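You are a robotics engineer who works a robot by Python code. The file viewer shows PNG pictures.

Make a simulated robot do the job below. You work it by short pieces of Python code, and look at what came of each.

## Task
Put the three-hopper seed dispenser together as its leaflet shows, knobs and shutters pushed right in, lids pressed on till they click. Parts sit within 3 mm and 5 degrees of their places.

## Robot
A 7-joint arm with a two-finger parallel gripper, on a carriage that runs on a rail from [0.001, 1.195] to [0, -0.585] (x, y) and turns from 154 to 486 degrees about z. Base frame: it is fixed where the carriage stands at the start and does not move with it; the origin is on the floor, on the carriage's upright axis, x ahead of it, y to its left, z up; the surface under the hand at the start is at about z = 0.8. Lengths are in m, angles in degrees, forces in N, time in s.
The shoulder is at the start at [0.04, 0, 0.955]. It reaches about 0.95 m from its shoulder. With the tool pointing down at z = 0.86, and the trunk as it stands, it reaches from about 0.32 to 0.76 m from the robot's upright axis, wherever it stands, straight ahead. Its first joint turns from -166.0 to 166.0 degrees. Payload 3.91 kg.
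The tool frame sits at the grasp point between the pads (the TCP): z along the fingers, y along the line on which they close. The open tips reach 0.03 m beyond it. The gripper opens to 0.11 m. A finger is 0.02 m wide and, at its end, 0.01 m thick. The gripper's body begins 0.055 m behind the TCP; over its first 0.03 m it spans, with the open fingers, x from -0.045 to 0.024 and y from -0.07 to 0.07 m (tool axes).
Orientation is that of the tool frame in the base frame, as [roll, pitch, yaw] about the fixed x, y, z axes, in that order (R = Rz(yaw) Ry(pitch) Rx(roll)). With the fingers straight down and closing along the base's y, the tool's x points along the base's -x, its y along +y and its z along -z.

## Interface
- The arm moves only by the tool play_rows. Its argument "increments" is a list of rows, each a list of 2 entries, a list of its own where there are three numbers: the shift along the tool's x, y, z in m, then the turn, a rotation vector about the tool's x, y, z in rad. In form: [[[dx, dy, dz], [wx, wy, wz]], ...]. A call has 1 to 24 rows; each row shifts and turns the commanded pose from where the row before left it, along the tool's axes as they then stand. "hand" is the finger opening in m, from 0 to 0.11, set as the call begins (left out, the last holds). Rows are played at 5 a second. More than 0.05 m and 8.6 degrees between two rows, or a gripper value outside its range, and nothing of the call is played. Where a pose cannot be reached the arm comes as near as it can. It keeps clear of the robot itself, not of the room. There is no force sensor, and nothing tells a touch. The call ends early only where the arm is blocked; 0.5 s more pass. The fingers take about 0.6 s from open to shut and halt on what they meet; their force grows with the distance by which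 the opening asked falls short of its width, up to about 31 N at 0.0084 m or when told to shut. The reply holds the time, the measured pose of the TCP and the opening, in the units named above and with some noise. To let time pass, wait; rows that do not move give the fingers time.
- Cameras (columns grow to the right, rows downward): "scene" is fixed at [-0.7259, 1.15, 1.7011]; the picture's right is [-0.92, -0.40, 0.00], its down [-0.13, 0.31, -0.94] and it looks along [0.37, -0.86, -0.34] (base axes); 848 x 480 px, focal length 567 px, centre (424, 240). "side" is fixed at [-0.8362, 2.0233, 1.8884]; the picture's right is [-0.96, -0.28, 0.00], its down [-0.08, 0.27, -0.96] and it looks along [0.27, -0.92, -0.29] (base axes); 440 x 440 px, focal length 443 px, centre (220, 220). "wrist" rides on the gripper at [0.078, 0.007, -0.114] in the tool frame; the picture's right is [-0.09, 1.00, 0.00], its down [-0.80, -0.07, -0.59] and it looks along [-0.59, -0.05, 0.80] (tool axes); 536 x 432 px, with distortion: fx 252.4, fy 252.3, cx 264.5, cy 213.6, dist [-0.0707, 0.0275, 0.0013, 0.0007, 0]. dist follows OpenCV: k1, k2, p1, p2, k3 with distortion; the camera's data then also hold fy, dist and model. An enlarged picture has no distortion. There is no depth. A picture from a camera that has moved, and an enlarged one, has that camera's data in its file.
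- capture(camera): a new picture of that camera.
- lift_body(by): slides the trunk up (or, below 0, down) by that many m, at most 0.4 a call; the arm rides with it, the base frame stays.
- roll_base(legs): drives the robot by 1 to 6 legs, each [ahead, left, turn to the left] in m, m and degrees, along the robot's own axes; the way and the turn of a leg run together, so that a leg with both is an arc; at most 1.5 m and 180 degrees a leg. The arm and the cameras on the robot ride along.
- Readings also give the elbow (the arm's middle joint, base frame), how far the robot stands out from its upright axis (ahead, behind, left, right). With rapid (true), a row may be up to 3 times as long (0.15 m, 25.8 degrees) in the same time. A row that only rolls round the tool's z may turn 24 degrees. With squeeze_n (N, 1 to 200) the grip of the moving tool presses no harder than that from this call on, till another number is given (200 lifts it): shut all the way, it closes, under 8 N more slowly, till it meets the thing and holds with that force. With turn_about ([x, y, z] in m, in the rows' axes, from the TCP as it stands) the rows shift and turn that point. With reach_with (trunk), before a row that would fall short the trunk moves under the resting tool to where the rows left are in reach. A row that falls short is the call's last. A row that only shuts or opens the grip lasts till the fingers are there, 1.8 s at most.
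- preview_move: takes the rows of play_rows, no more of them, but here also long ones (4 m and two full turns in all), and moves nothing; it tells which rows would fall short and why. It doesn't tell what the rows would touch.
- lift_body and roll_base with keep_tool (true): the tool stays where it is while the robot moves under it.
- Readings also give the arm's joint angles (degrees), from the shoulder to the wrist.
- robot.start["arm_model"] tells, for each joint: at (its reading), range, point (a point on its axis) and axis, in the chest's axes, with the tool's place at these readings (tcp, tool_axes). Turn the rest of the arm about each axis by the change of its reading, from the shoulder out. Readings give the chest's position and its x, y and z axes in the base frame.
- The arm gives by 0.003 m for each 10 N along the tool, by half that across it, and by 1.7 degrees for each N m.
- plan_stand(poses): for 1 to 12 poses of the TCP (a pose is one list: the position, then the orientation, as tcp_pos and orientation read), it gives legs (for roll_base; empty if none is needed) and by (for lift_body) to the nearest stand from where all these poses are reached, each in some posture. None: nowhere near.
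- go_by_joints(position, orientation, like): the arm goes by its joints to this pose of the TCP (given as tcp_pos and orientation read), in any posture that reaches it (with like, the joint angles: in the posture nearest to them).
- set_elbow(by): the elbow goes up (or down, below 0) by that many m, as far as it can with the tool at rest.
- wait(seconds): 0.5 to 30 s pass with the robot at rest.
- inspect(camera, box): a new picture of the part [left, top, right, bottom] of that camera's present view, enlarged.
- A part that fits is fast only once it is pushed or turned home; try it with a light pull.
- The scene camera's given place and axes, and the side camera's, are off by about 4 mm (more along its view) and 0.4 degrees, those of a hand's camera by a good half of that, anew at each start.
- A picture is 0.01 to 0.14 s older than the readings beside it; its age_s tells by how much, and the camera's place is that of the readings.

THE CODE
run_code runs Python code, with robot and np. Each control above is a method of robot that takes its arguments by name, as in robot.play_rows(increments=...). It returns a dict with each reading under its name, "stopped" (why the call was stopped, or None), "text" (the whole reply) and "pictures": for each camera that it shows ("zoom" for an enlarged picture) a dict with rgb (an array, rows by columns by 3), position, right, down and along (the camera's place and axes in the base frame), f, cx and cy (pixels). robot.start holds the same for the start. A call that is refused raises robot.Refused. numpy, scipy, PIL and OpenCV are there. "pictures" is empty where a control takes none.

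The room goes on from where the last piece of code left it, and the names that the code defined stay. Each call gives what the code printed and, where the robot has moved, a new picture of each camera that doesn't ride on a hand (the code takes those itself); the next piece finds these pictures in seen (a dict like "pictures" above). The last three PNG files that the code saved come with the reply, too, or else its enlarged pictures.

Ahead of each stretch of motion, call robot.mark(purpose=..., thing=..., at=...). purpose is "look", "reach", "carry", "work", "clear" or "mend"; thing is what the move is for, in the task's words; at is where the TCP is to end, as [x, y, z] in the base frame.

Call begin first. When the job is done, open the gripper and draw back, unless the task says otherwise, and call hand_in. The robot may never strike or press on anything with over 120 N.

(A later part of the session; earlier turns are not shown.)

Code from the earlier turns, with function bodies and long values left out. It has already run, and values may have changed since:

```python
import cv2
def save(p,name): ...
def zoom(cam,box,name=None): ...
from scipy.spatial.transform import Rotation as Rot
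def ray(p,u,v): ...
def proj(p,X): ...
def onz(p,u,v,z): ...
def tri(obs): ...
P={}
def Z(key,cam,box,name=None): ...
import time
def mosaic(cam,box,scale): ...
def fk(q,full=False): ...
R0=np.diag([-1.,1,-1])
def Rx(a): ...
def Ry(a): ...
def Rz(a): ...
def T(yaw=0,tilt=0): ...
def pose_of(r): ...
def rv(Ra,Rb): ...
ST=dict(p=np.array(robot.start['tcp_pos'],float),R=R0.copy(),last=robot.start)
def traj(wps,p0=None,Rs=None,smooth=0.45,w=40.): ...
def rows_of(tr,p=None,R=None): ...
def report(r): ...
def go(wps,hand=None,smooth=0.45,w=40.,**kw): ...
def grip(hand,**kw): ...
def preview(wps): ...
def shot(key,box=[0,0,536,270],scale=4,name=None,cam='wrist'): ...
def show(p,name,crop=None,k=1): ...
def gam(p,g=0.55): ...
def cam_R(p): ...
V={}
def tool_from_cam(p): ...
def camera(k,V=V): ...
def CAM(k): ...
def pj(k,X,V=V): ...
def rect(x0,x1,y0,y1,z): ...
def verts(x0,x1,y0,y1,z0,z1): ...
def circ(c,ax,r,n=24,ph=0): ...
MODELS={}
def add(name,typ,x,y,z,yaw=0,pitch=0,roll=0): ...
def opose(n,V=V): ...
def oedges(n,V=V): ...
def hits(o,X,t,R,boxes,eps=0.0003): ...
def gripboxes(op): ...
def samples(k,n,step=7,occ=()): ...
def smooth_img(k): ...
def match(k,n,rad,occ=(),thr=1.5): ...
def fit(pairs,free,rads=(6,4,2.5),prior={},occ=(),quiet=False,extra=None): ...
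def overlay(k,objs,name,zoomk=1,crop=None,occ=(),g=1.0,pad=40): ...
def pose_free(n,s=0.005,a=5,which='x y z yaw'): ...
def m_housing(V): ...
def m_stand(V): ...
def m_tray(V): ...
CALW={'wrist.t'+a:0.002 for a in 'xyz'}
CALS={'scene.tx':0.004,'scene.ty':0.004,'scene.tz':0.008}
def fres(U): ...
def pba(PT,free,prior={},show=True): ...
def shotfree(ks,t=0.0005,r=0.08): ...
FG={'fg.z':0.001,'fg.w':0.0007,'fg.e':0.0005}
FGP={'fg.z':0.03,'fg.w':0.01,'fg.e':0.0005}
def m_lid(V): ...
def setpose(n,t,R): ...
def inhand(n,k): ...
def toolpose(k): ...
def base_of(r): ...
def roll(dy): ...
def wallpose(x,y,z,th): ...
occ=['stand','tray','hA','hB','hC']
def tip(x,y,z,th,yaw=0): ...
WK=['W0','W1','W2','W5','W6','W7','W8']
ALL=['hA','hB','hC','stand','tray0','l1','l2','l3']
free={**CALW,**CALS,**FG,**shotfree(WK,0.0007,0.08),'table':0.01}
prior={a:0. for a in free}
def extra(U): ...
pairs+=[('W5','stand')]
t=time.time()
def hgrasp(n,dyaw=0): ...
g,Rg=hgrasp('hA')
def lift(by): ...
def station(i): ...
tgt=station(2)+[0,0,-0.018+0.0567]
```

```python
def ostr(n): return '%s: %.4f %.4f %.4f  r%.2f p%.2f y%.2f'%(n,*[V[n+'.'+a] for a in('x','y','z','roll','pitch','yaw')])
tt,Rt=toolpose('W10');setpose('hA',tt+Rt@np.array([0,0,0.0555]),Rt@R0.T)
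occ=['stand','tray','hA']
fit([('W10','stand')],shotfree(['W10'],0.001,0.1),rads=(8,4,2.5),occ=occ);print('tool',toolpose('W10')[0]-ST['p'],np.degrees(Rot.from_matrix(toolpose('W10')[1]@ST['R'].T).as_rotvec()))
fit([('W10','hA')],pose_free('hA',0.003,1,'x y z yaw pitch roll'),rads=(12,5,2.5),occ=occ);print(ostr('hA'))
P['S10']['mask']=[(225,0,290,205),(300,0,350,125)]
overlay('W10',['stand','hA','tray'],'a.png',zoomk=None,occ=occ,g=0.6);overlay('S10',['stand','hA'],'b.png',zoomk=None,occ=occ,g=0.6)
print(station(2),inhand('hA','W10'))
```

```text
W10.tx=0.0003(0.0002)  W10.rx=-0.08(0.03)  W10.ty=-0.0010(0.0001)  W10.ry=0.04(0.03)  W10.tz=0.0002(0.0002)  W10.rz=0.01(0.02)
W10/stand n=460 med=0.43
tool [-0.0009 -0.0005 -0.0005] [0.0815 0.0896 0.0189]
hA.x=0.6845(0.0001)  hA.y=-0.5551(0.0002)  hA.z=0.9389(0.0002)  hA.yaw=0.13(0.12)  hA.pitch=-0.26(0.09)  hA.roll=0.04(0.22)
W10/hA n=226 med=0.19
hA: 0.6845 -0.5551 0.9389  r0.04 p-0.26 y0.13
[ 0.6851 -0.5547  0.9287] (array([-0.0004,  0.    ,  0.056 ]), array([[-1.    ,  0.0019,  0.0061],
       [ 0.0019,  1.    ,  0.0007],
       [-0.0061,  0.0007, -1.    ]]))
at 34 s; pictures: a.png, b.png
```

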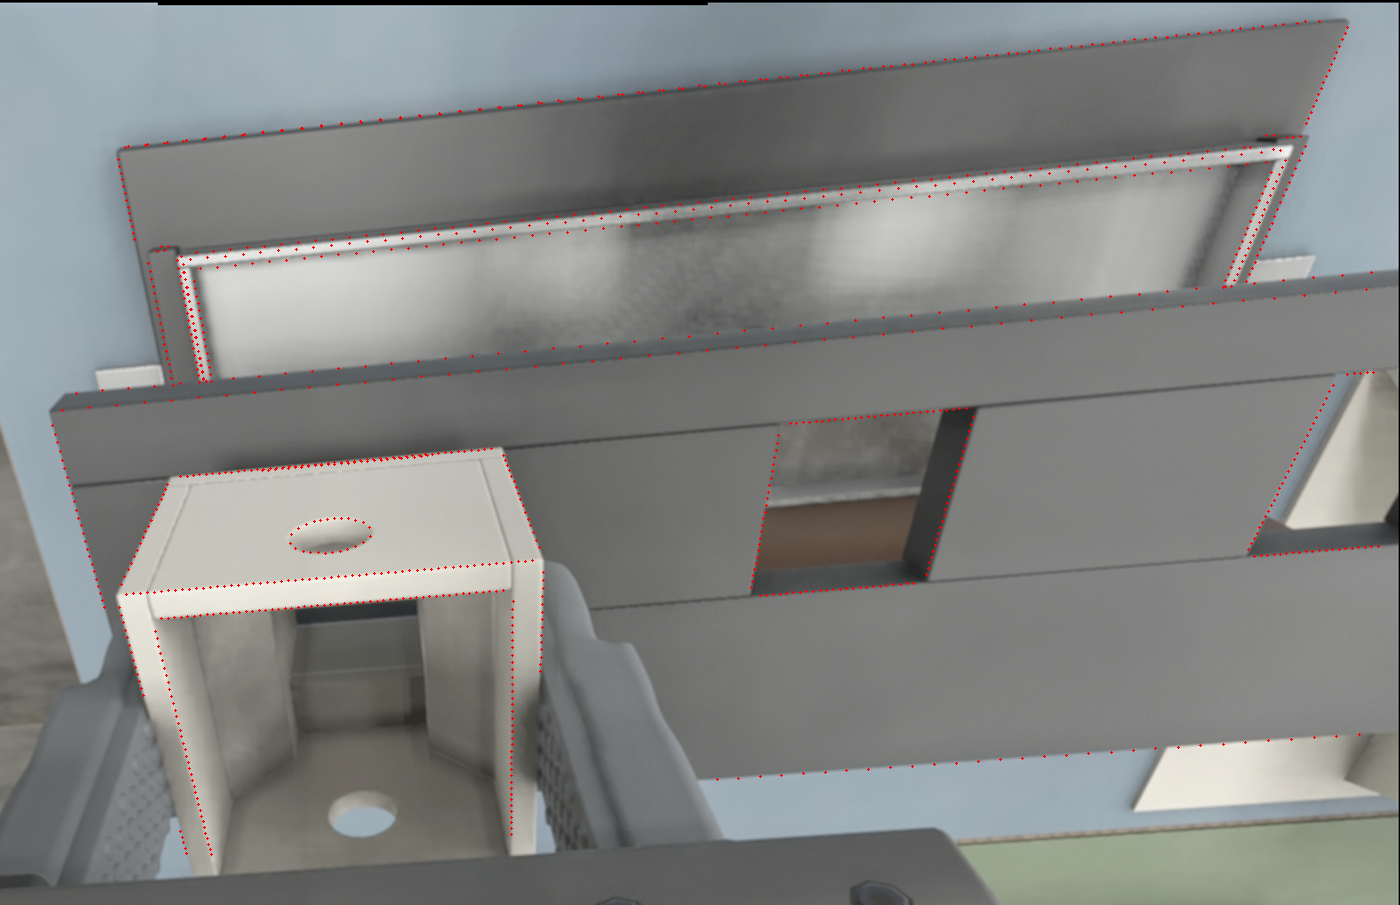

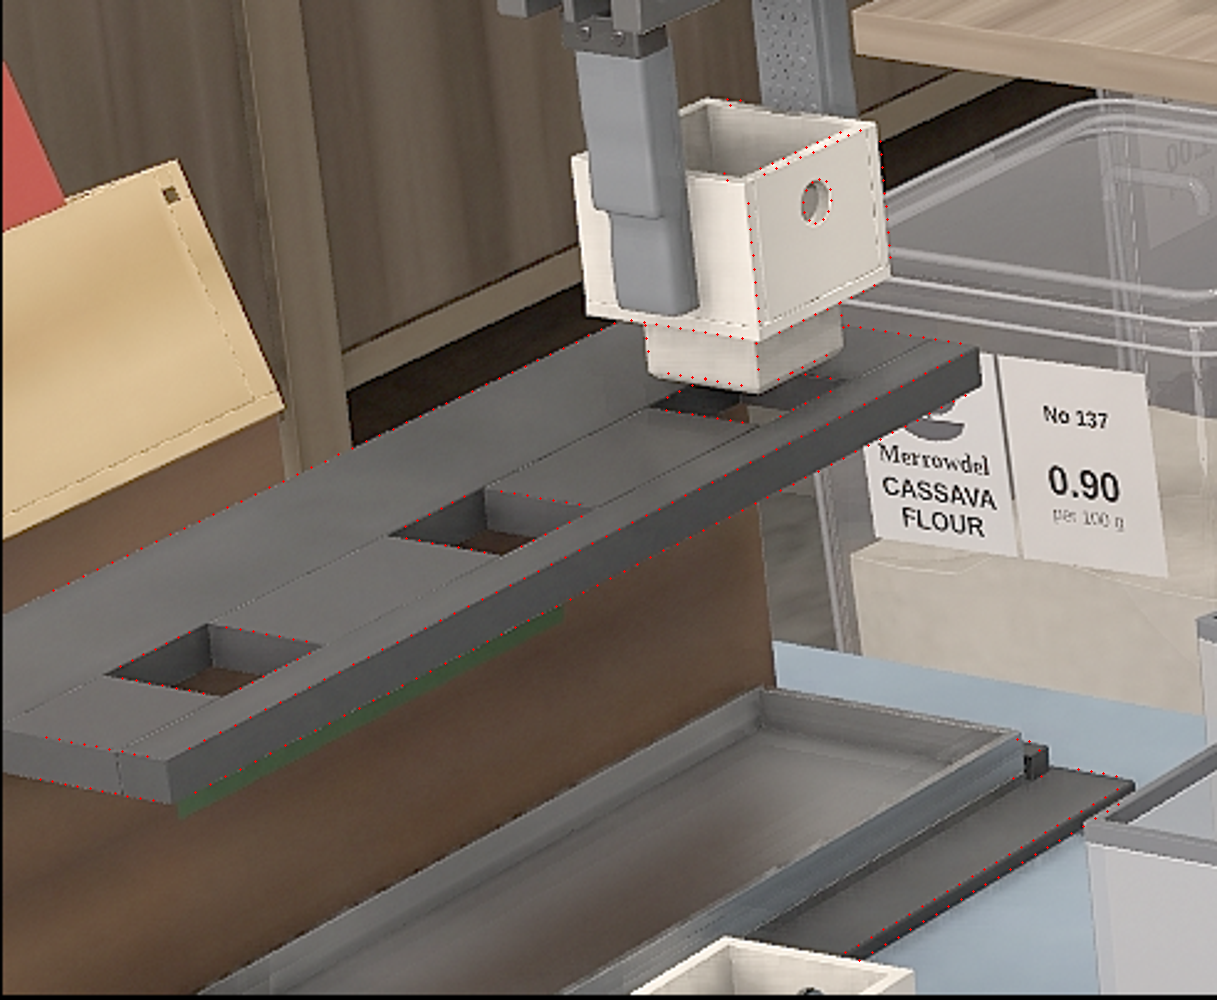

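```python
HIN=inhand('hA','W10')
d=station(2)-[0,0,0.018]-opose('hA')[0];print(d)
p0=ST['p'].copy()
r=go([(p0+[d[0],d[1],-0.005],None,0.04),(p0+d+[0,0,-0.001],None,0.03)],smooth=0.3)
p=shot('W11',[30,20,536,260],3)
tt,Rt=toolpose('W11');setpose('hA',tt+Rt@HIN[0],Rt@HIN[1])
fit([('W11','stand')],shotfree(['W11'],0.001,0.1),rads=(8,4,2.5),occ=occ);print('tool',toolpose('W11')[0]-ST['p'])
fit([('W11','hA')],pose_free('hA',0.003,1,'x y z yaw pitch roll'),rads=(12,5,2.5),occ=occ);print(ostr('hA'),inhand('hA','W11')[0])
overlay('W11',['stand','hA','tray'],'a.png',zoomk=None,occ=occ,g=0.6)
p=Z('s','scene',[235,215,295,260],'b.png')
```

```text
[ 0.0005  0.0004 -0.0282]
t=35.8 tcp [ 0.6839 -0.5543  0.9672] err mm [-1.7  0.1  1. ] rot err [ 0.   0.3 -0. ] open 0.0556 q [21.3, 56.0, 11.2, 62.8, -10.5, 62.4, -9.9] chest [-0.0009, -0.3759, 1.1248]  
W11.tx=-0.0017(0.0002)  W11.rx=-0.11(0.03)  W11.ty=-0.0013(0.0001)  W11.ry=0.20(0.03)  W11.tz=-0.0005(0.0001)  W11.rz=0.07(0.02)
W11/stand n=367 med=0.44
tool [-0.0011 -0.0007  0.0005]
hA.x=0.6849(0.0001)  hA.y=-0.5549(0.0002)  hA.z=0.9108(0.0002)  hA.yaw=0.15(0.12)  hA.pitch=-0.35(0.09)  hA.roll=0.08(0.21)
W11/hA n=231 med=0.15
hA: 0.6849 -0.5549 0.9108  r0.08 p-0.35 y0.15 [-0.0006  0.      0.0559]
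at 36 s; pictures: scene, side, a.png, b.png
```

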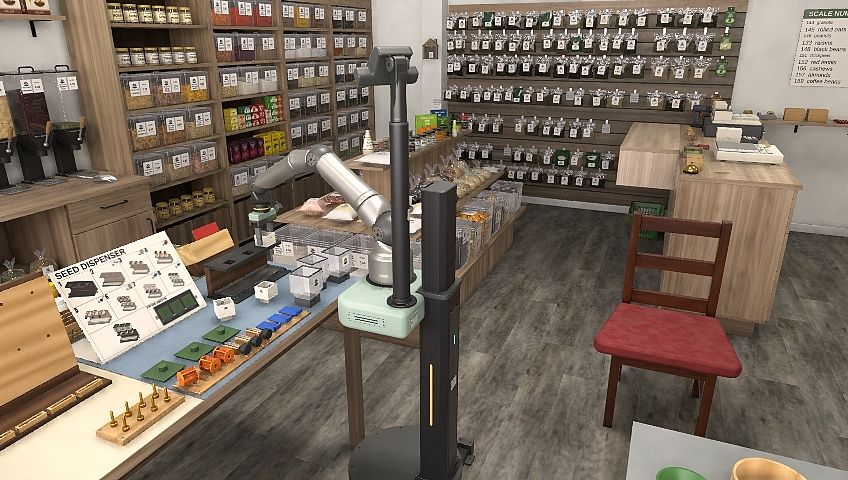

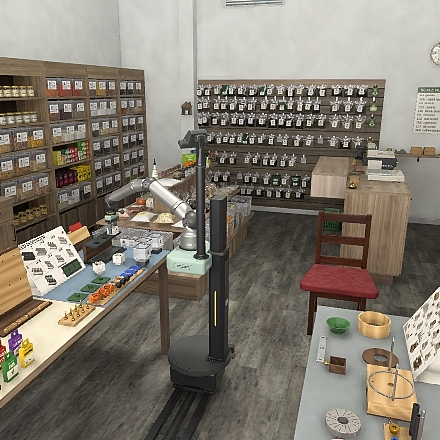

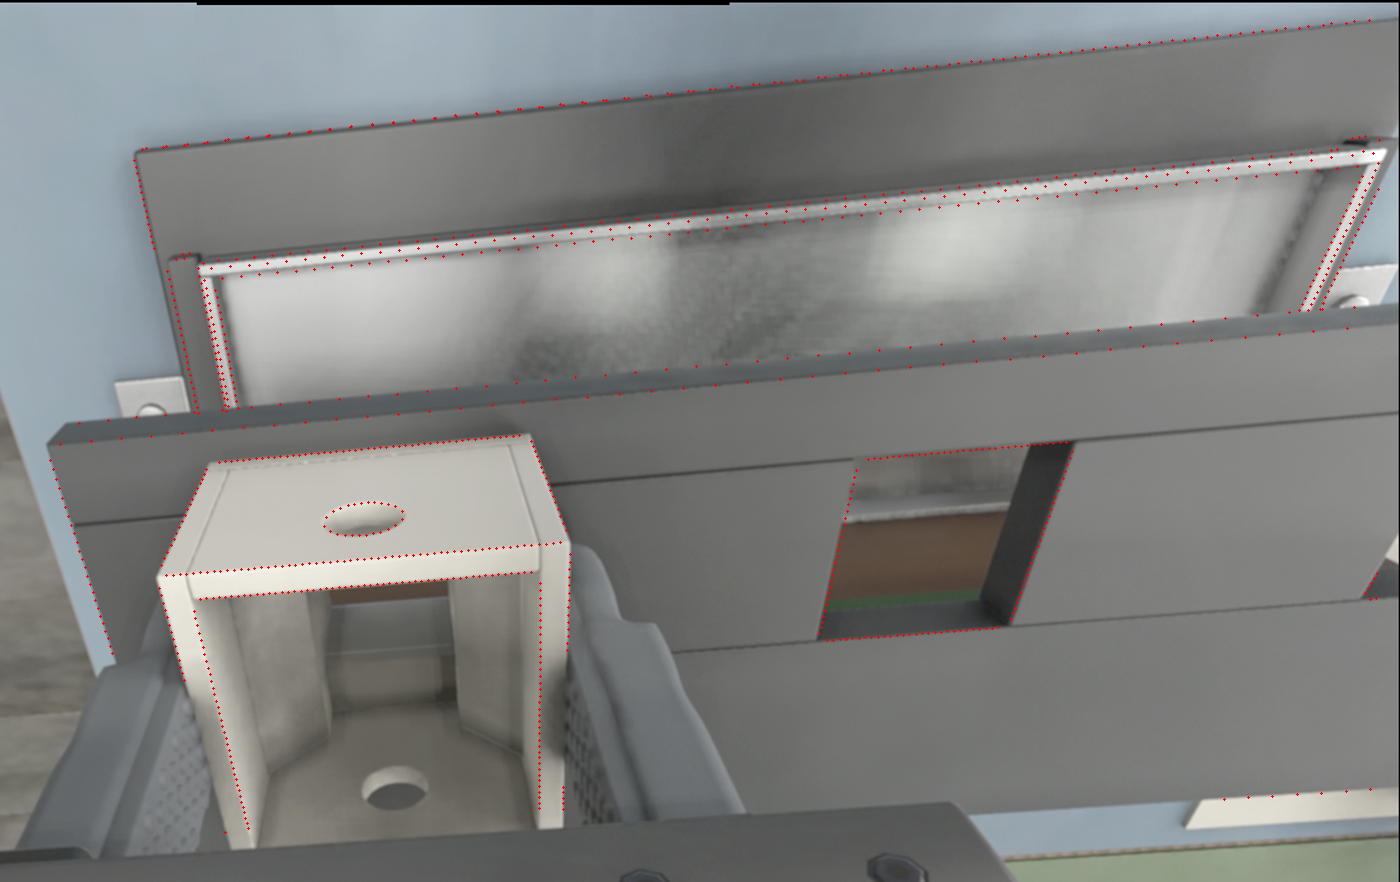

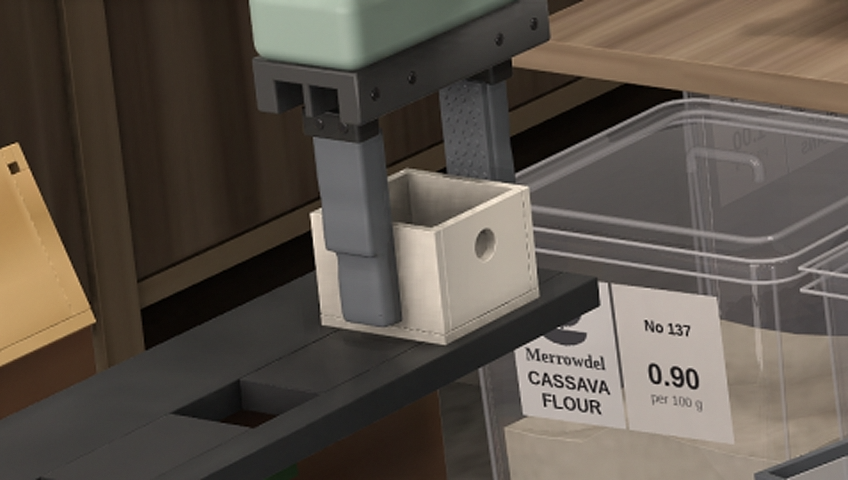

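```python
ST['p']=ST['p']+[-0.0009,0,-0.0003]
def fetch_housing(n,dyaw,i):
    g,Rg=hgrasp(n,dyaw);p0=ST['p'].copy()
    robot.mark(purpose='clear',thing='housing',at=(p0+[0,0,0.05]).tolist())
    grip(0.072)
    robot.mark(purpose='reach',thing='housing',at=g.tolist())
    yw=V[n+'.yaw']+dyaw
    mid=g+(p0-g)*0.2;mid[2]=0.985
    go([(p0+[0,0,0.055],None,0.15),(mid,T(yw*0.75),0.22),(g+[0,0,0.05],Rg,0.16),(g,Rg,0.09)])
    grip(0.0)
    tgt=station(i)+[0,0,-0.018+0.0565]
    robot.mark(purpose='carry',thing='housing',at=tgt.tolist())
    mid=g+(tgt-g)*0.25;mid[2]=1.005
    go([(g+[0,0,0.03],None,0.12),(mid,T(yw*0.5),0.2),(tgt+[0,0,0.045],T(0),0.18),(tgt+[0,0,0.028],T(0),0.06)])
def measure_housing(k,n,i,others):
    shot(k,[0,20,536,260],3);tt,Rt=toolpose(k);setpose(n,tt+Rt@HIN[0],Rt@HIN[1]);occ=['stand','tray',n]+others
    fit([(k,'stand')]+[(k,o) for o in others],shotfree([k],0.001,0.1),rads=(10,4,2.5),occ=occ);print('tool',toolpose(k)[0]-ST['p'])
    fit([(k,n)],pose_free(n,0.003,1,'x y z yaw pitch roll'),rads=(14,5,2.5),occ=occ);print(ostr(n),inhand(n,k)[0])
    overlay(k,['stand',n]+others,'a.png',zoomk=None,occ=occ,g=0.6)
    d=station(i)-[0,0,0.018]-opose(n)[0];print('to go',d);return d
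V['hA.pitch']=V['hA.roll']=0
fetch_housing('hB',-180,1)
d=measure_housing('W12','hB',1,['hA'])
```

```text
t=36.4 tcp [ 0.6852 -0.5546  0.9648] err mm [ 0.5 -0.2 -1.1] rot err [ 0.   0.3 -0. ] open 0.0722 q [21.2, 56.2, 11.1, 62.8, -10.6, 62.3, -9.9] chest [-0.0008, -0.3759, 1.1247]  
t=40.5 tcp [ 0.5339 -0.3494  0.8582] err mm [0.6 0.6 0.7] rot err [-0.1   0.2   0.15] open 0.0722 q [-7.7, 45.4, -6.0, 107.6, 9.1, 27.6, 84.0] chest [-0.0006, -0.376, 1.1244]  
t=41.4 tcp [ 0.534  -0.3493  0.8582] err mm [0.7 0.7 0.7] rot err [-0.1   0.1  -0.35] open 0.0555 q [-7.8, 45.4, -6.1, 107.6, 9.3, 27.6, 84.3] chest [-0.0007, -0.3759, 1.1244]  
t=44.9 tcp [ 0.6844 -0.4508  0.9946] err mm [-0.6 -0.2 -0.6] rot err [-0.2  0.3 -0.1] open 0.0555 q [13.1, 50.6, 11.6, 68.6, -10.4, 62.0, -0.5] chest [-0.0007, -0.376, 1.1244]  
W12.tx=0.0001(0.0001)  W12.rx=-0.09(0.02)  W12.ty=-0.0001(0.0001)  W12.ry=0.06(0.03)  W12.tz=0.0000(0.0001)  W12.rz=-0.11(0.01)
W12/stand n=465 med=0.32  W12/hA n=340 med=0.31
tool [-0.0003 -0.0003  0.0002]
hB.x=0.6848(0.0001)  hB.y=-0.4510(0.0002)  hB.z=0.9383(0.0002)  hB.yaw=0.25(0.12)  hB.pitch=0.20(0.09)  hB.roll=-0.01(0.21)
W12/hB n=222 med=0.15
hB: 0.6848 -0.4510 0.9383  r-0.01 p0.20 y0.25 [-0.0003  0.0001  0.0571]
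to go [ 0.0002  0.0003 -0.0276]
at 45 s; pictures: scene, side, a.png
```

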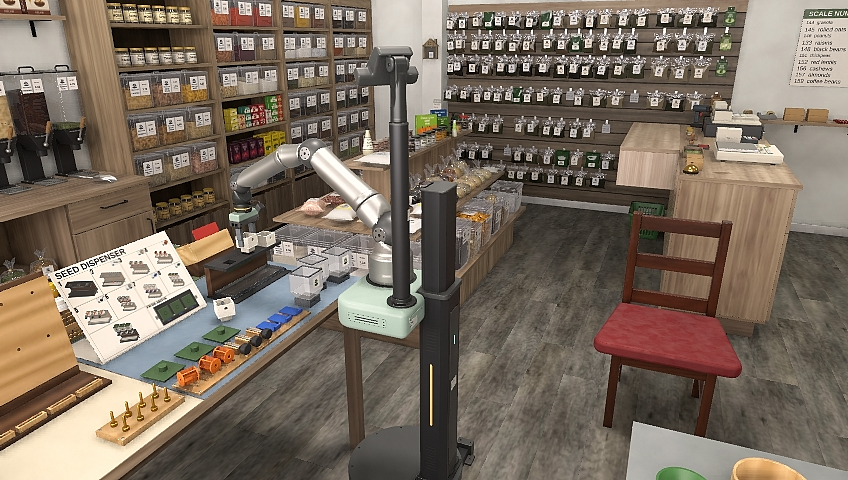

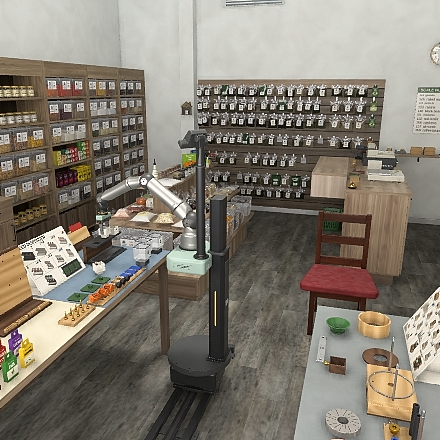

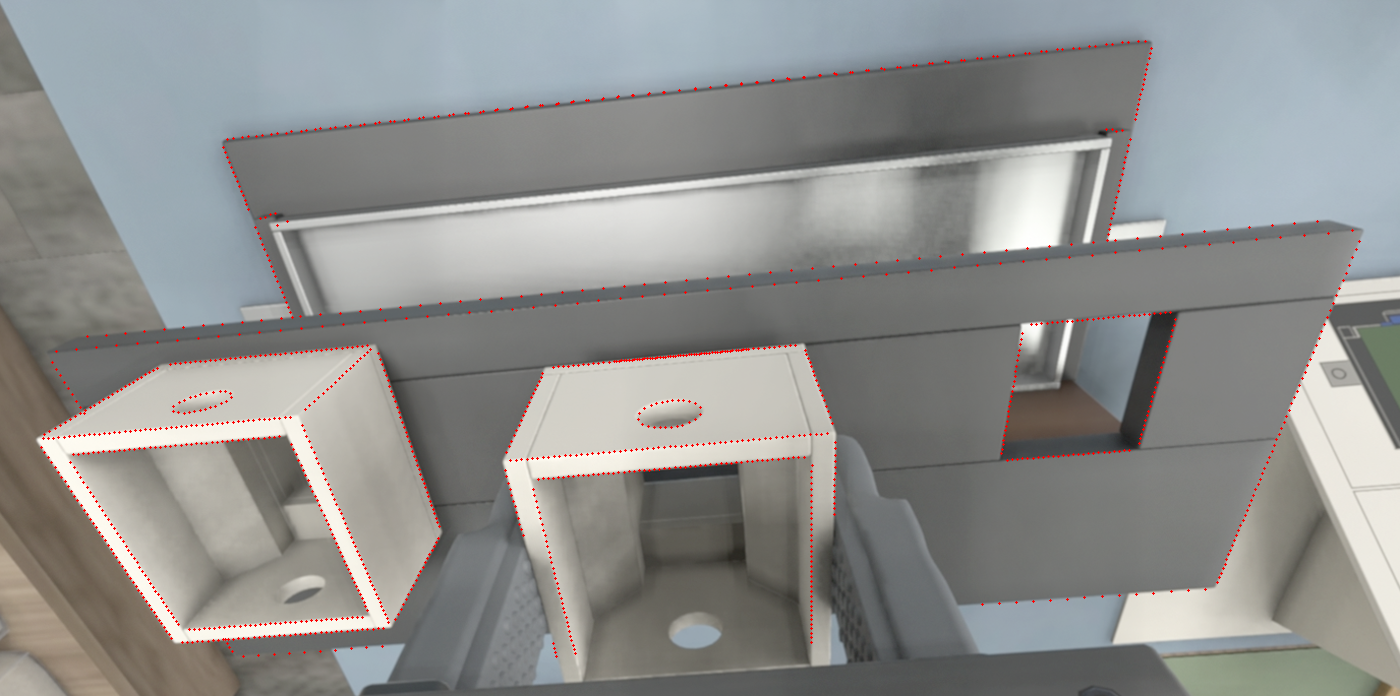

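```python
def seat(d,press=0.001,first=0.005):
    p0=ST['p'].copy()
    r=go([(p0+[d[0],d[1],-first],None,0.04),(p0+d+[0,0,-press],None,0.03)],smooth=0.3)
    return np.array(r['tcp_pos'])-ST['p']
e=seat(d)
d2=measure_housing('W13','hB',1,['hA'])
assert abs(d2[2])<0.001
V['hB.pitch']=V['hB.roll']=0
fetch_housing('hC',0,0)
d=measure_housing('W14','hC',0,['hA','hB'])
```

```text
t=46.6 tcp [ 0.6852 -0.4492  0.9682] err mm [0.1 1.1 1.6] rot err [-0.1  0.1 -0.3] open 0.0555 q [14.0, 52.7, 13.2, 69.6, -12.4, 59.1, 0.8] chest [-0.0009, -0.3759, 1.1248]  
W13.tx=-0.0008(0.0001)  W13.rx=-0.09(0.02)  W13.ty=-0.0005(0.0001)  W13.ry=0.04(0.02)  W13.tz=0.0003(0.0000)  W13.rz=-0.08(0.01)
W13/stand n=445 med=0.50  W13/hA n=323 med=0.33
tool [-0.0003 -0.0001  0.0017]
hB.x=0.6852(0.0001)  hB.y=-0.4504(0.0002)  hB.z=0.9113(0.0002)  hB.yaw=0.20(0.12)  hB.pitch=-0.18(0.09)  hB.roll=0.01(0.21)
W13/hB n=225 med=0.14
hB: 0.6852 -0.4504 0.9113  r0.01 p-0.18 y0.20 [-0.0004  0.0001  0.057 ]
to go [-0.0003 -0.0002 -0.0006]
t=47.6 tcp [ 0.6851 -0.4489  0.9667] err mm [-0.   1.4  0.1] rot err [-0.1  0.2 -0.3] open 0.0726 q [13.9, 52.8, 13.1, 69.7, -12.4, 58.9, 0.8] chest [-0.0008, -0.3759, 1.1247]  
t=51.1 tcp [ 0.5777 -0.1803  0.8564] err mm [ 1.3  1.6 -1.1] rot err [-0.08  0.06 -0.06] open 0.0726 q [-17.2, 52.5, 3.6, 90.5, -4.7, 37.2, 58.8] chest [-0.0007, -0.3759, 1.1248]  
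t=52.1 tcp [ 0.5777 -0.1803  0.8565] err mm [ 1.3  1.6 -1. ] rot err [-0.08  0.06 -0.06] open 0.0556 q [-17.2, 52.5, 3.6, 90.5, -4.7, 37.2, 58.8] chest [-0.0007, -0.3759, 1.1248]  
t=55.7 tcp [ 0.6854 -0.346   0.9952] err mm [0.6 0.6 0. ] rot err [ 0.3 -0.  -0. ] open 0.0556 q [4.9, 49.9, 13.0, 70.1, -11.0, 61.1, 9.2] chest [-0.0007, -0.3759, 1.1245]  
W14.tx=-0.0005(0.0001)  W14.rx=0.06(0.02)  W14.ty=-0.0018(0.0001)  W14.ry=0.09(0.03)  W14.tz=0.0005(0.0001)  W14.rz=-0.00(0.02)
W14/stand n=359 med=0.41  W14/hA n=107 med=0.55  W14/hB n=341 med=0.26
tool [-0.0006 -0.0002  0.0008]
hC.x=0.6814(0.0001)  hC.y=-0.3459(0.0003)  hC.z=0.9406(0.0002)  hC.yaw=0.26(0.17)  hC.pitch=4.31(0.10)  hC.roll=0.90(0.31)
W14/hC n=185 med=0.35
hC: 0.6814 -0.3459 0.9406  r0.90 p4.31 y0.26 [0.0029 0.0005 0.0554]
to go [ 0.0035 -0.0007 -0.0299]
at 56 s; pictures: scene, side, a.png
```

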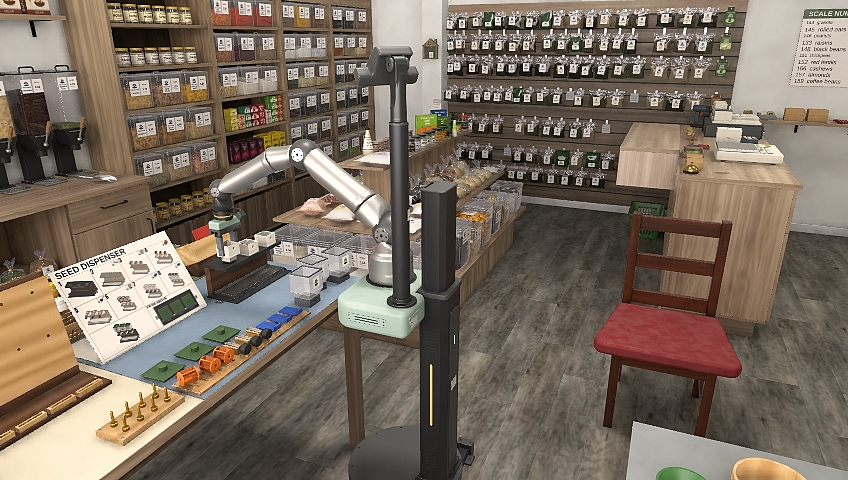

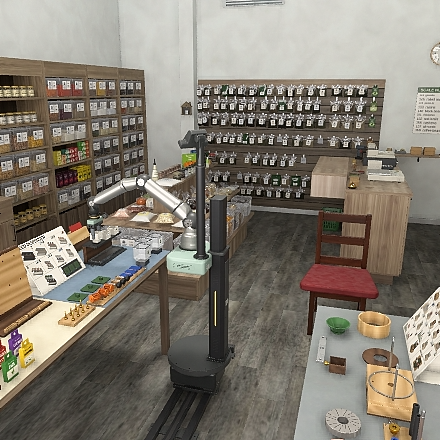

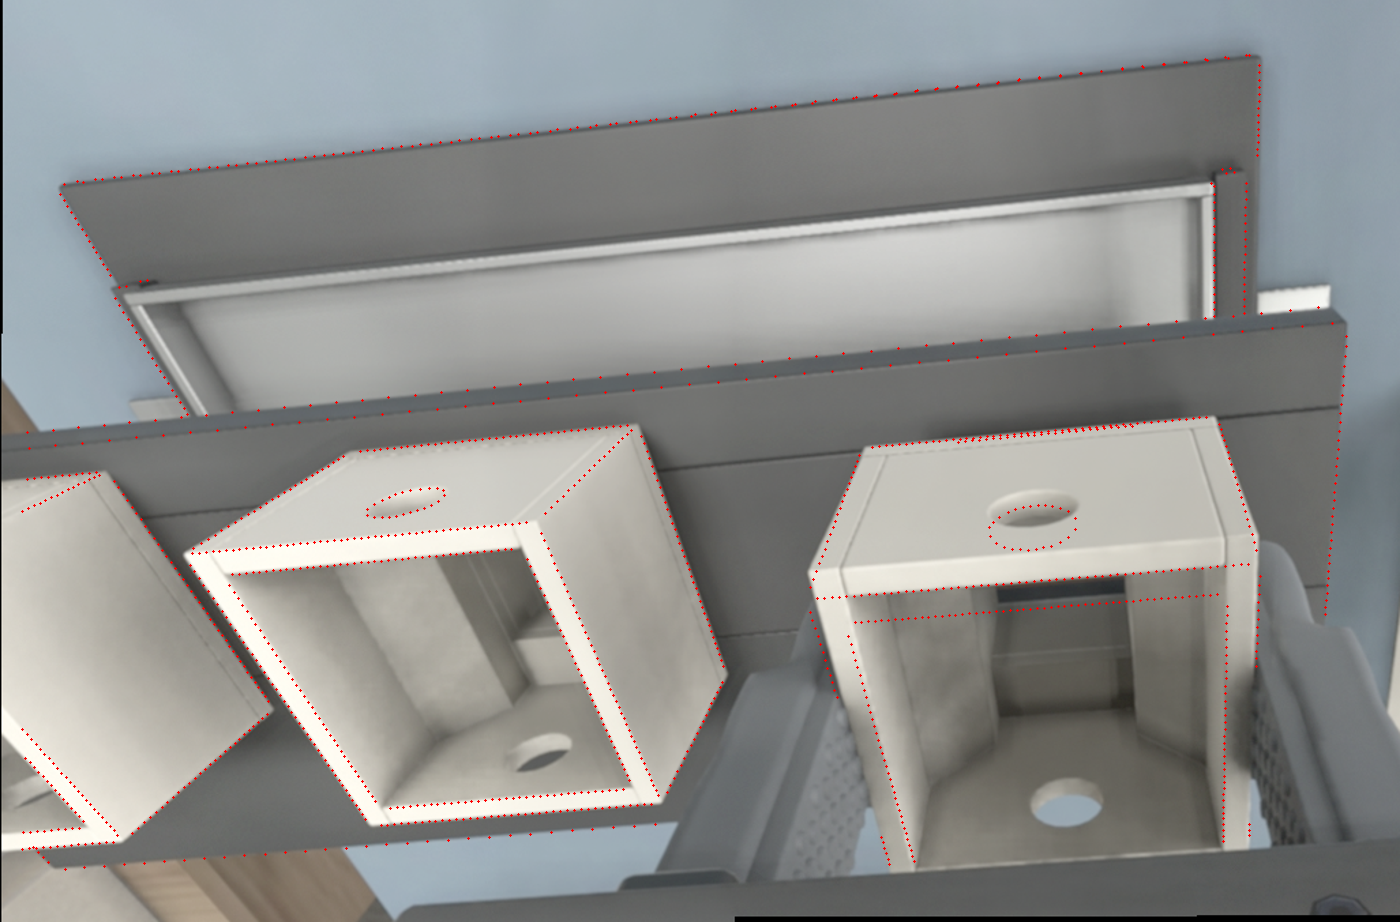

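```python
GR={}
def grads(k):
    I=smooth_img(k)
    if k not in GR or GR[k][0] is not I:
        if len(GR)>6: GR.pop(next(iter(GR)))
        J=cv2.GaussianBlur(I,(0,0),1.0);GR[k]=(I,cv2.Sobel(J,cv2.CV_32F,1,0)/8,cv2.Sobel(J,cv2.CV_32F,0,1)/8)
    return GR[k][1:]
def coarse(ks,n,grid,occ=()):
    """grid: {param:(halfrange,step)}; picks the best by edge strength"""
    import itertools
    D=[]
    for k in ks:
        idx,ts=samples(k,n,step=9,occ=occ);D.append((k,idx,ts,*grads(k)))
    names=list(grid);v0=[V[a] for a in names];best=(-1,None)
    for off in itertools.product(*[np.arange(-r,r+1e-9,s) for r,s in grid.values()]):
        U=dict(V);U.update({a:b+c for a,b,c in zip(names,v0,off)});E=oedges(n,U);sc=0
        for k,idx,ts,gx,gy in D:
            X=E[idx,0]*(1-ts[:,None])+E[idx,1]*ts[:,None];uv=pj(k,X,U);tg=pj(k,X+1e-3*(E[idx,1]-E[idx,0]),U)-uv;tg/=np.linalg.norm(tg,axis=1)[:,None]
            i=np.clip(uv[:,1].astype(int),0,gx.shape[0]-1);j=np.clip(uv[:,0].astype(int),0,gx.shape[1]-1)
            sc+=np.sqrt(np.linalg.norm(-gx[i,j]*tg[:,1:2]+gy[i,j]*tg[:,0:1],axis=1)).sum()
        if sc>best[0]:best=(sc,off)
    V.update({a:b+c for a,b,c in zip(names,v0,best[1])});print('coarse',dict(zip(names,np.round(best[1],4).tolist())))
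def measure_housing(k,n,i,others,new=True):
    if new: shot(k,[0,20,536,260],3)
    occ=['stand','tray',n]+others
    tt,Rt=toolpose(k);setpose(n,tt+Rt@HIN[0],Rt@HIN[1])
    fit([(k,'stand')]+[(k,o) for o in others],shotfree([k],0.001,0.1),rads=(10,4,2.5),occ=occ);print('tool',toolpose(k)[0]-ST['p'])
    tt,Rt=toolpose(k);setpose(n,tt+Rt@HIN[0],Rt@HIN[1])
    coarse([k],n,{n+'.x':(0.003,0.0003),n+'.z':(0.002,0.0005)},occ)
    fit([(k,n)],pose_free(n,0.002,0.7,'x y z yaw pitch roll'),rads=(4,2.5),occ=occ);print(ostr(n),inhand(n,k)[0])
    overlay(k,['stand',n]+others,'a.png',zoomk=None,occ=occ,g=0.6)
    d=station(i)-[0,0,0.018]-opose(n)[0];print('to go',d);return d
d=measure_housing('W14','hC',0,['hA','hB'],new=False)
```

```text
W14.tx=-0.0005(0.0001)  W14.rx=0.06(0.02)  W14.ty=-0.0018(0.0001)  W14.ry=0.09(0.03)  W14.tz=0.0005(0.0001)  W14.rz=-0.01(0.02)
W14/stand n=359 med=0.41  W14/hA n=107 med=0.53  W14/hB n=341 med=0.26
tool [-0.0006 -0.0002  0.0008]
coarse {'hC.x': -0.0006, 'hC.z': -0.0005}
hC.x=0.6839(0.0001)  hC.y=-0.3463(0.0002)  hC.z=0.9397(0.0002)  hC.yaw=-0.07(0.11)  hC.pitch=-0.18(0.09)  hC.roll=0.38(0.21)
W14/hC n=237 med=0.18
hC: 0.6839 -0.3463 0.9397  r0.38 p-0.18 y-0.07 [0.0004 0.0001 0.0563]
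to go [ 0.001  -0.0002 -0.029 ]
at 56 s; pictures: a.png
```

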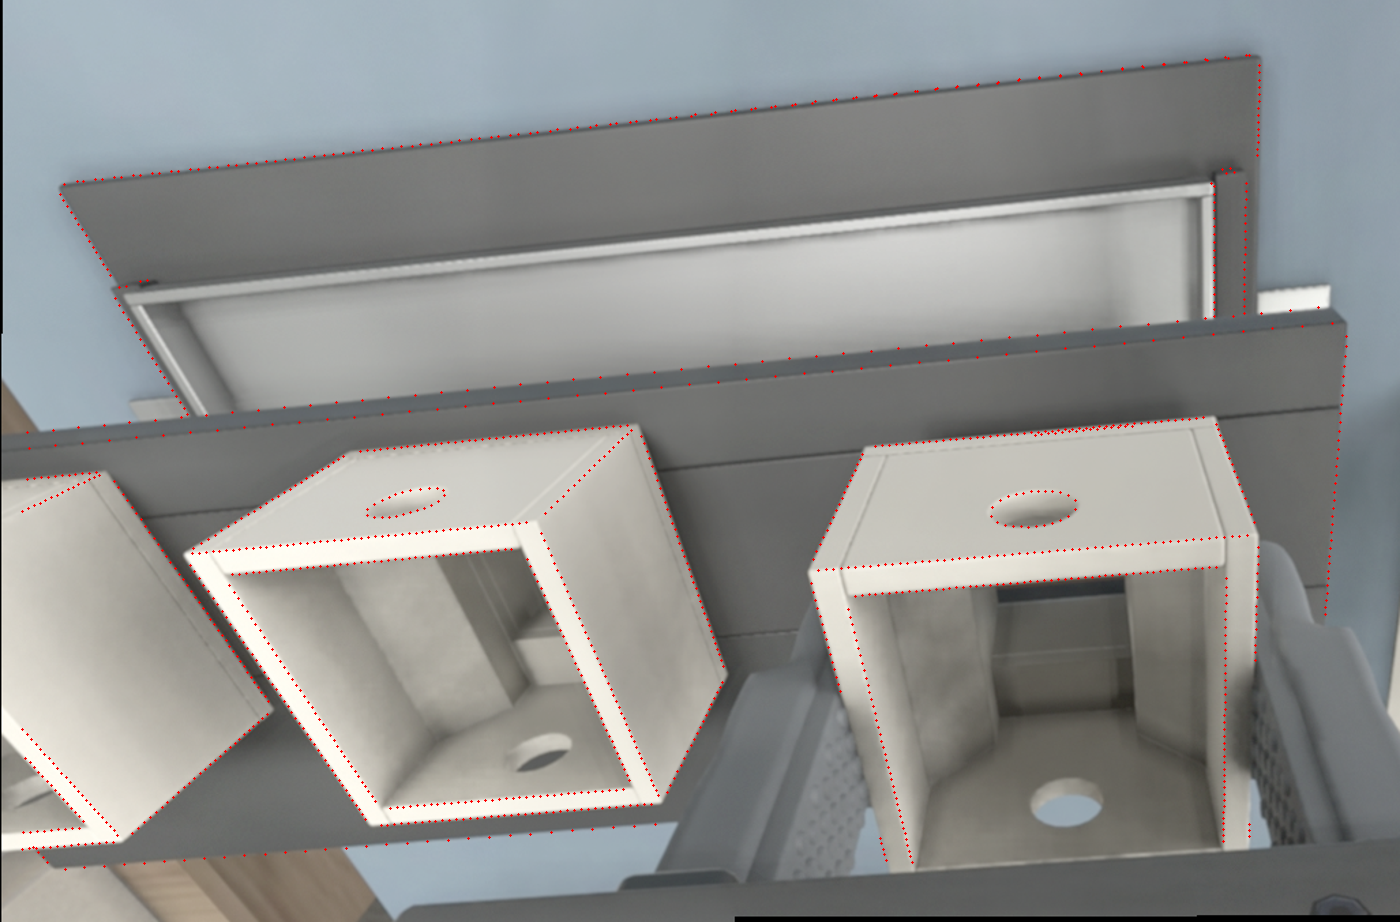

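```python
e=seat(d)
d2=measure_housing('W15','hC',0,['hA','hB'])
V['hC.pitch']=V['hC.roll']=0
p=shot('S15',[160,310,290,400],6,cam='scene');show(p,'b.png',k=1.7)
show(P['W2'],'c.png',crop=(0,190,560,1020),k=1.6)
```

```text
t=57.5 tcp [ 0.6858 -0.3466  0.967 ] err mm [0.  0.2 1.8] rot err [ 0.   0.1 -0.2] open 0.0556 q [4.4, 52.3, 12.4, 70.3, -11.5, 58.6, 9.5] chest [-0.001, -0.376, 1.1246]  
W15.tx=-0.0003(0.0001)  W15.rx=-0.07(0.02)  W15.ty=-0.0006(0.0001)  W15.ry=0.18(0.02)  W15.tz=-0.0005(0.0001)  W15.rz=-0.05(0.02)
W15/stand n=289 med=0.41  W15/hA n=22 med=0.24  W15/hB n=325 med=0.31
tool [-0.0002  0.0005  0.0029]
coarse {'hC.x': -0.0006, 'hC.z': 0.0}
hC.x=0.6853(0.0001)  hC.y=-0.3461(0.0002)  hC.z=0.9119(0.0002)  hC.yaw=-0.10(0.12)  hC.pitch=-0.24(0.09)  hC.roll=0.10(0.21)
W15/hC n=228 med=0.17
hC: 0.6853 -0.3461 0.9119  r0.10 p-0.24 y-0.10 [0.0003 0.0001 0.0562]
to go [-0.0005 -0.0004 -0.0012]
at 58 s; pictures: scene, side, a.png, b.png, c.png
```

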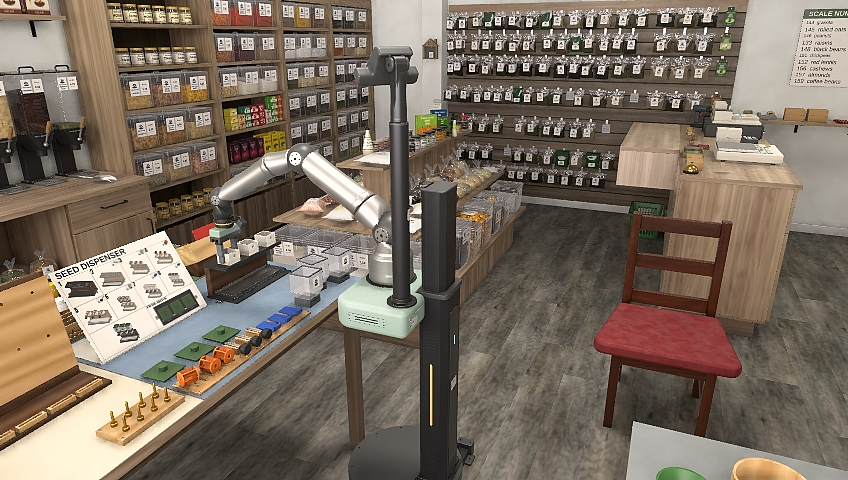

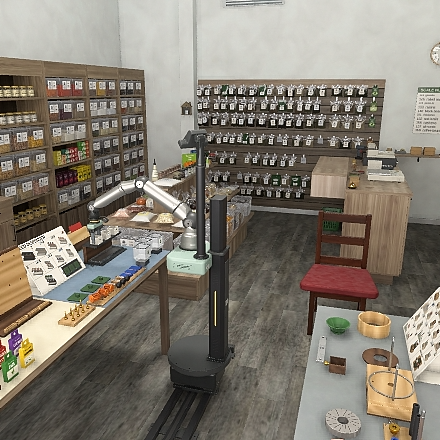

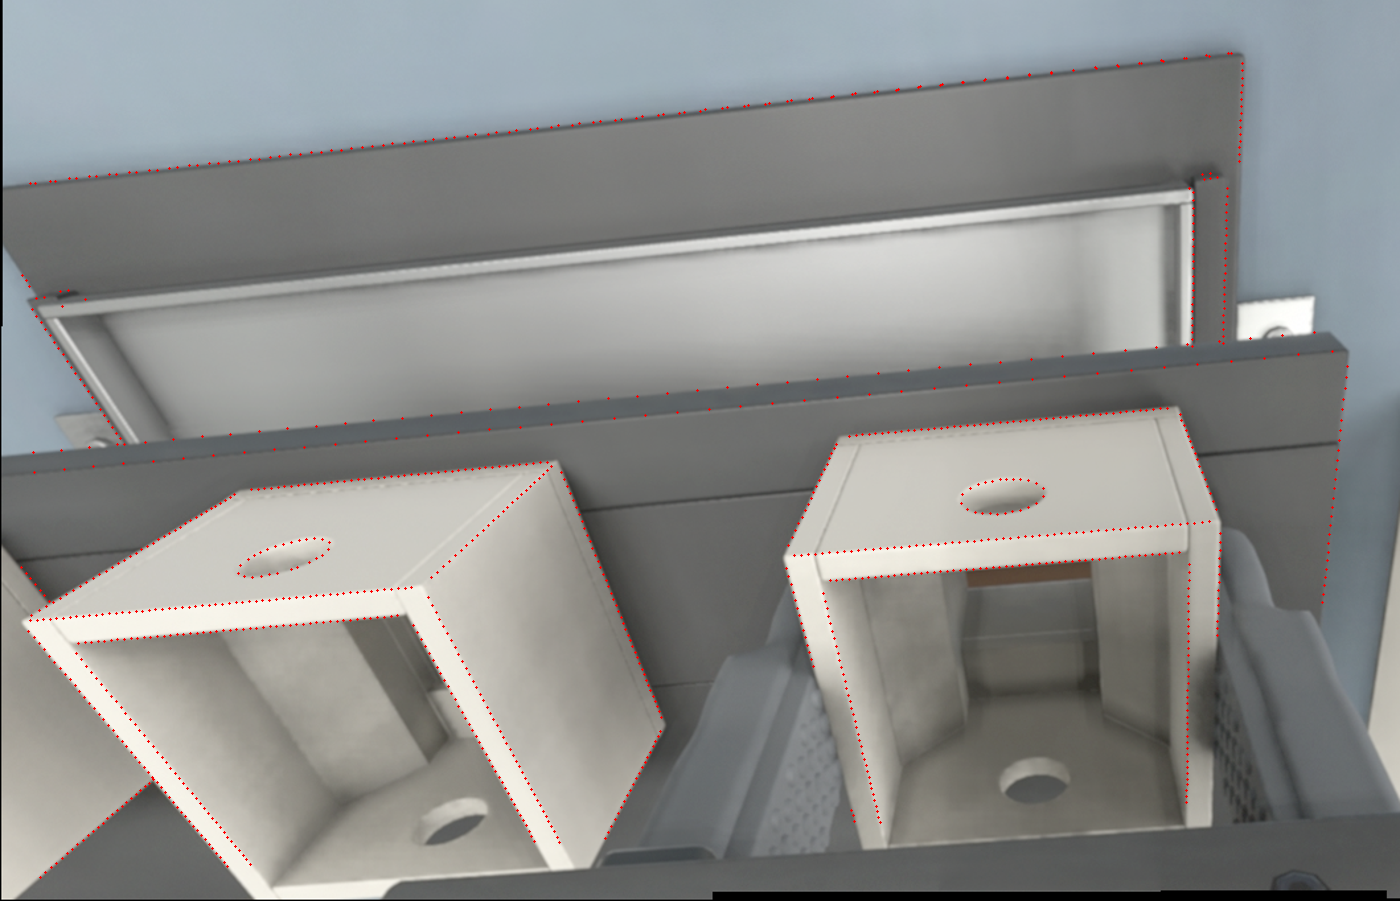

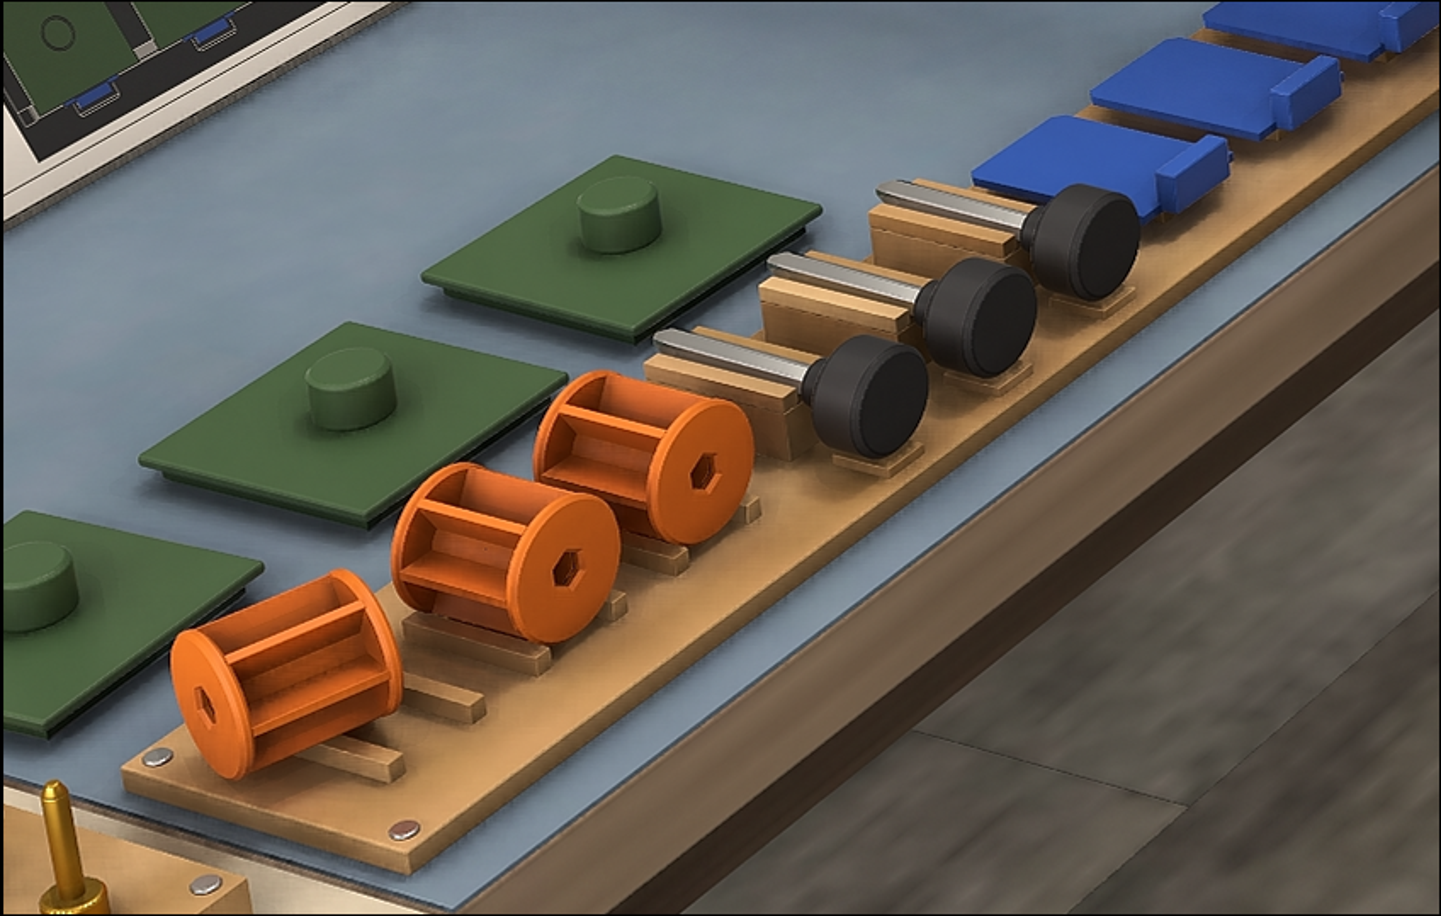

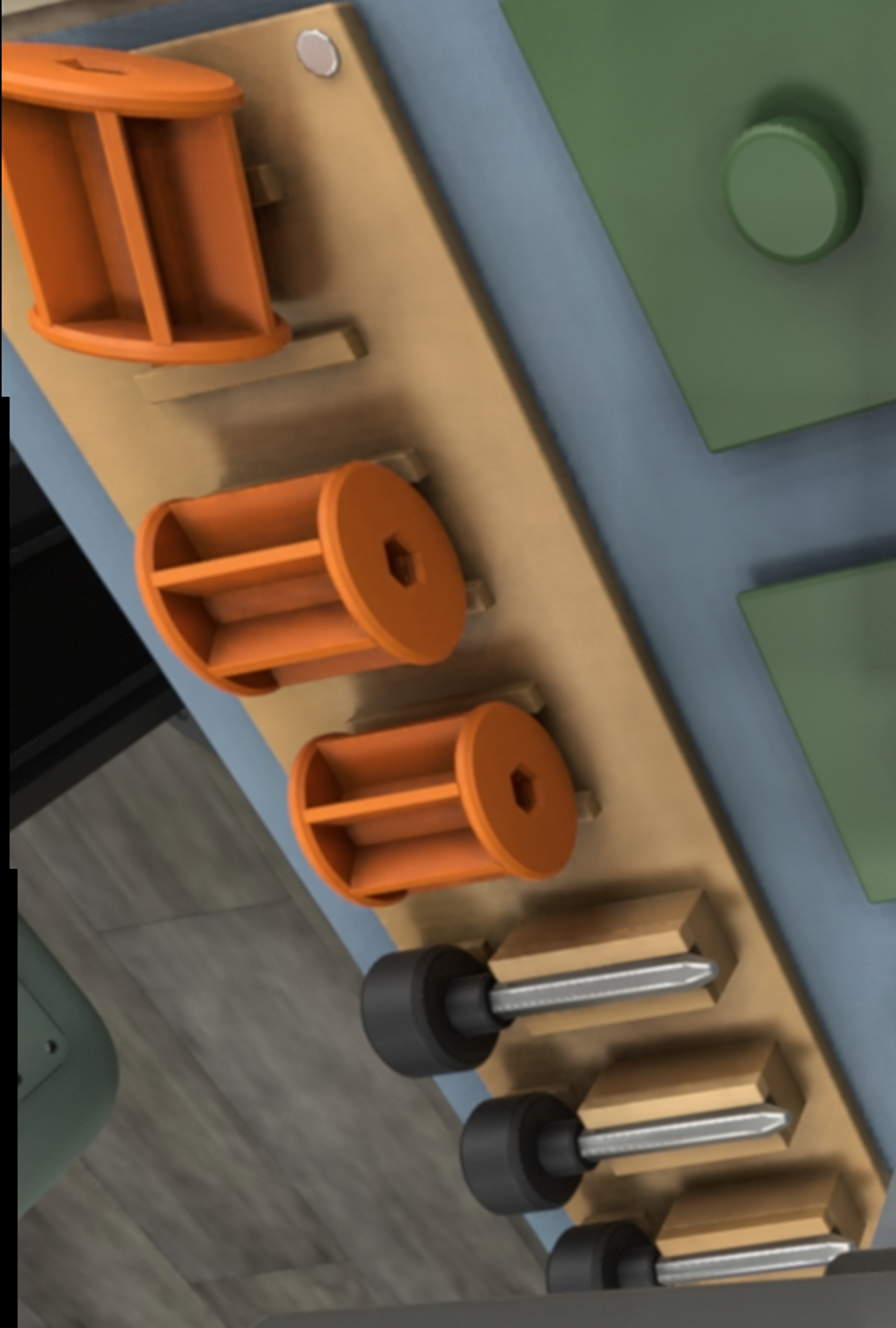

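```python
V.update({'wh.R':0.022,'wh.L':0.0225,'wh.t':0.003,'wh.rv':0.0205,'wh.tv':0.0012,'wh.rh':0.006,'wh.c':0.0006})
def cylboxes(x0,x1,R):
    return [(x0,x1,-R*np.cos(a),R*np.cos(a),-R*np.sin(a),R*np.sin(a)) for a in np.radians([10,25,38,52,65,80])]
def m_wheel(V):
    R,L,t,rv,tv,rh,c=[V['wh.'+k] for k in 'R L t rv tv rh c'.split()]
    E=[]
    for s in(1,-1): E+=circ((s*(L-c),0,0),'x',R,36)+circ((s*L,0,0),'x',rh,6,90)
    for a in np.radians([0,60,120,180,240,300]):
        for s in(1,-1):
            y,z=rv*np.cos(a)-s*tv*np.sin(a),rv*np.sin(a)+s*tv*np.cos(a);E.append(((-L+t+0.002,y,z),(L-t-0.002,y,z)))
    return E,cylboxes(L-t,L,R*0.995)+cylboxes(-L,-L+t,R*0.995)+cylboxes(-L,L,rv*0.96)
MODELS['wheel']=m_wheel
W2=CAM('W2');W0=CAM('W0');S0=CAM('S0')
print('hole front',tri([(W0,1897,255),(S0,836,786)]),tri([(W0,2033,242),(S0,756,845)]))
print('hole back',onz(W2,523/1.6,190+791/1.6,0.830),onz(W2,400/1.6,190+561/1.6,0.830))
print('w3 hole',tri([(W2,92/1.6,190+66/1.6),(S0,542,922)]))
print('knob tips',tri([(W2,718/1.6,190+968/1.6),(W0,1707,432),(S0,807,708)]),tri([(W2,790/1.6,190+1118/1.6),(W0,1597,442),(S0,873,662)]),tri([(W2,852/1.6,190+1248/1.6),(W0,1491,451),(S0,938,618)]))
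add('w1','wheel',0.380,0.0485,0.8302,0);add('w2','wheel',0.380,0.1045,0.8302,0);add('w3','wheel',0.392,0.168,0.832,90)
ww=['w1','w2','w3']
overlay('S15',ww,'a.png',zoomk=None,occ=ww);overlay('W2',ww,'b.png',zoomk=None,occ=ww)
```

```text
hole front (array([0.3574, 0.0469, 0.8312]), [0.00020846198348559552, 0.0002084619834854698]) (array([0.3572, 0.1025, 0.8306]), [0.000691153085315897, 0.0006911530853160326])
hole back [0.4016 0.0458 0.83  ] [0.4019 0.1013 0.83  ]
w3 hole (array([0.3968, 0.1933, 0.8331]), [6.878834835686174e-05, 6.87883483569075e-05])
knob tips (array([ 0.4252, -0.0096,  0.8291]), [0.001125872347282879, 0.0010599282820759799, 0.00019008580241447172]) (array([ 0.4253, -0.0598,  0.8295]), [0.0007339209779855525, 0.0009238657661804451, 0.0005622984638911538]) (array([ 0.4248, -0.1097,  0.8302]), [0.0007469884174067859, 0.0009248730241028112, 0.00029633308356384505])
at 58 s; pictures: a.png, b.png
```

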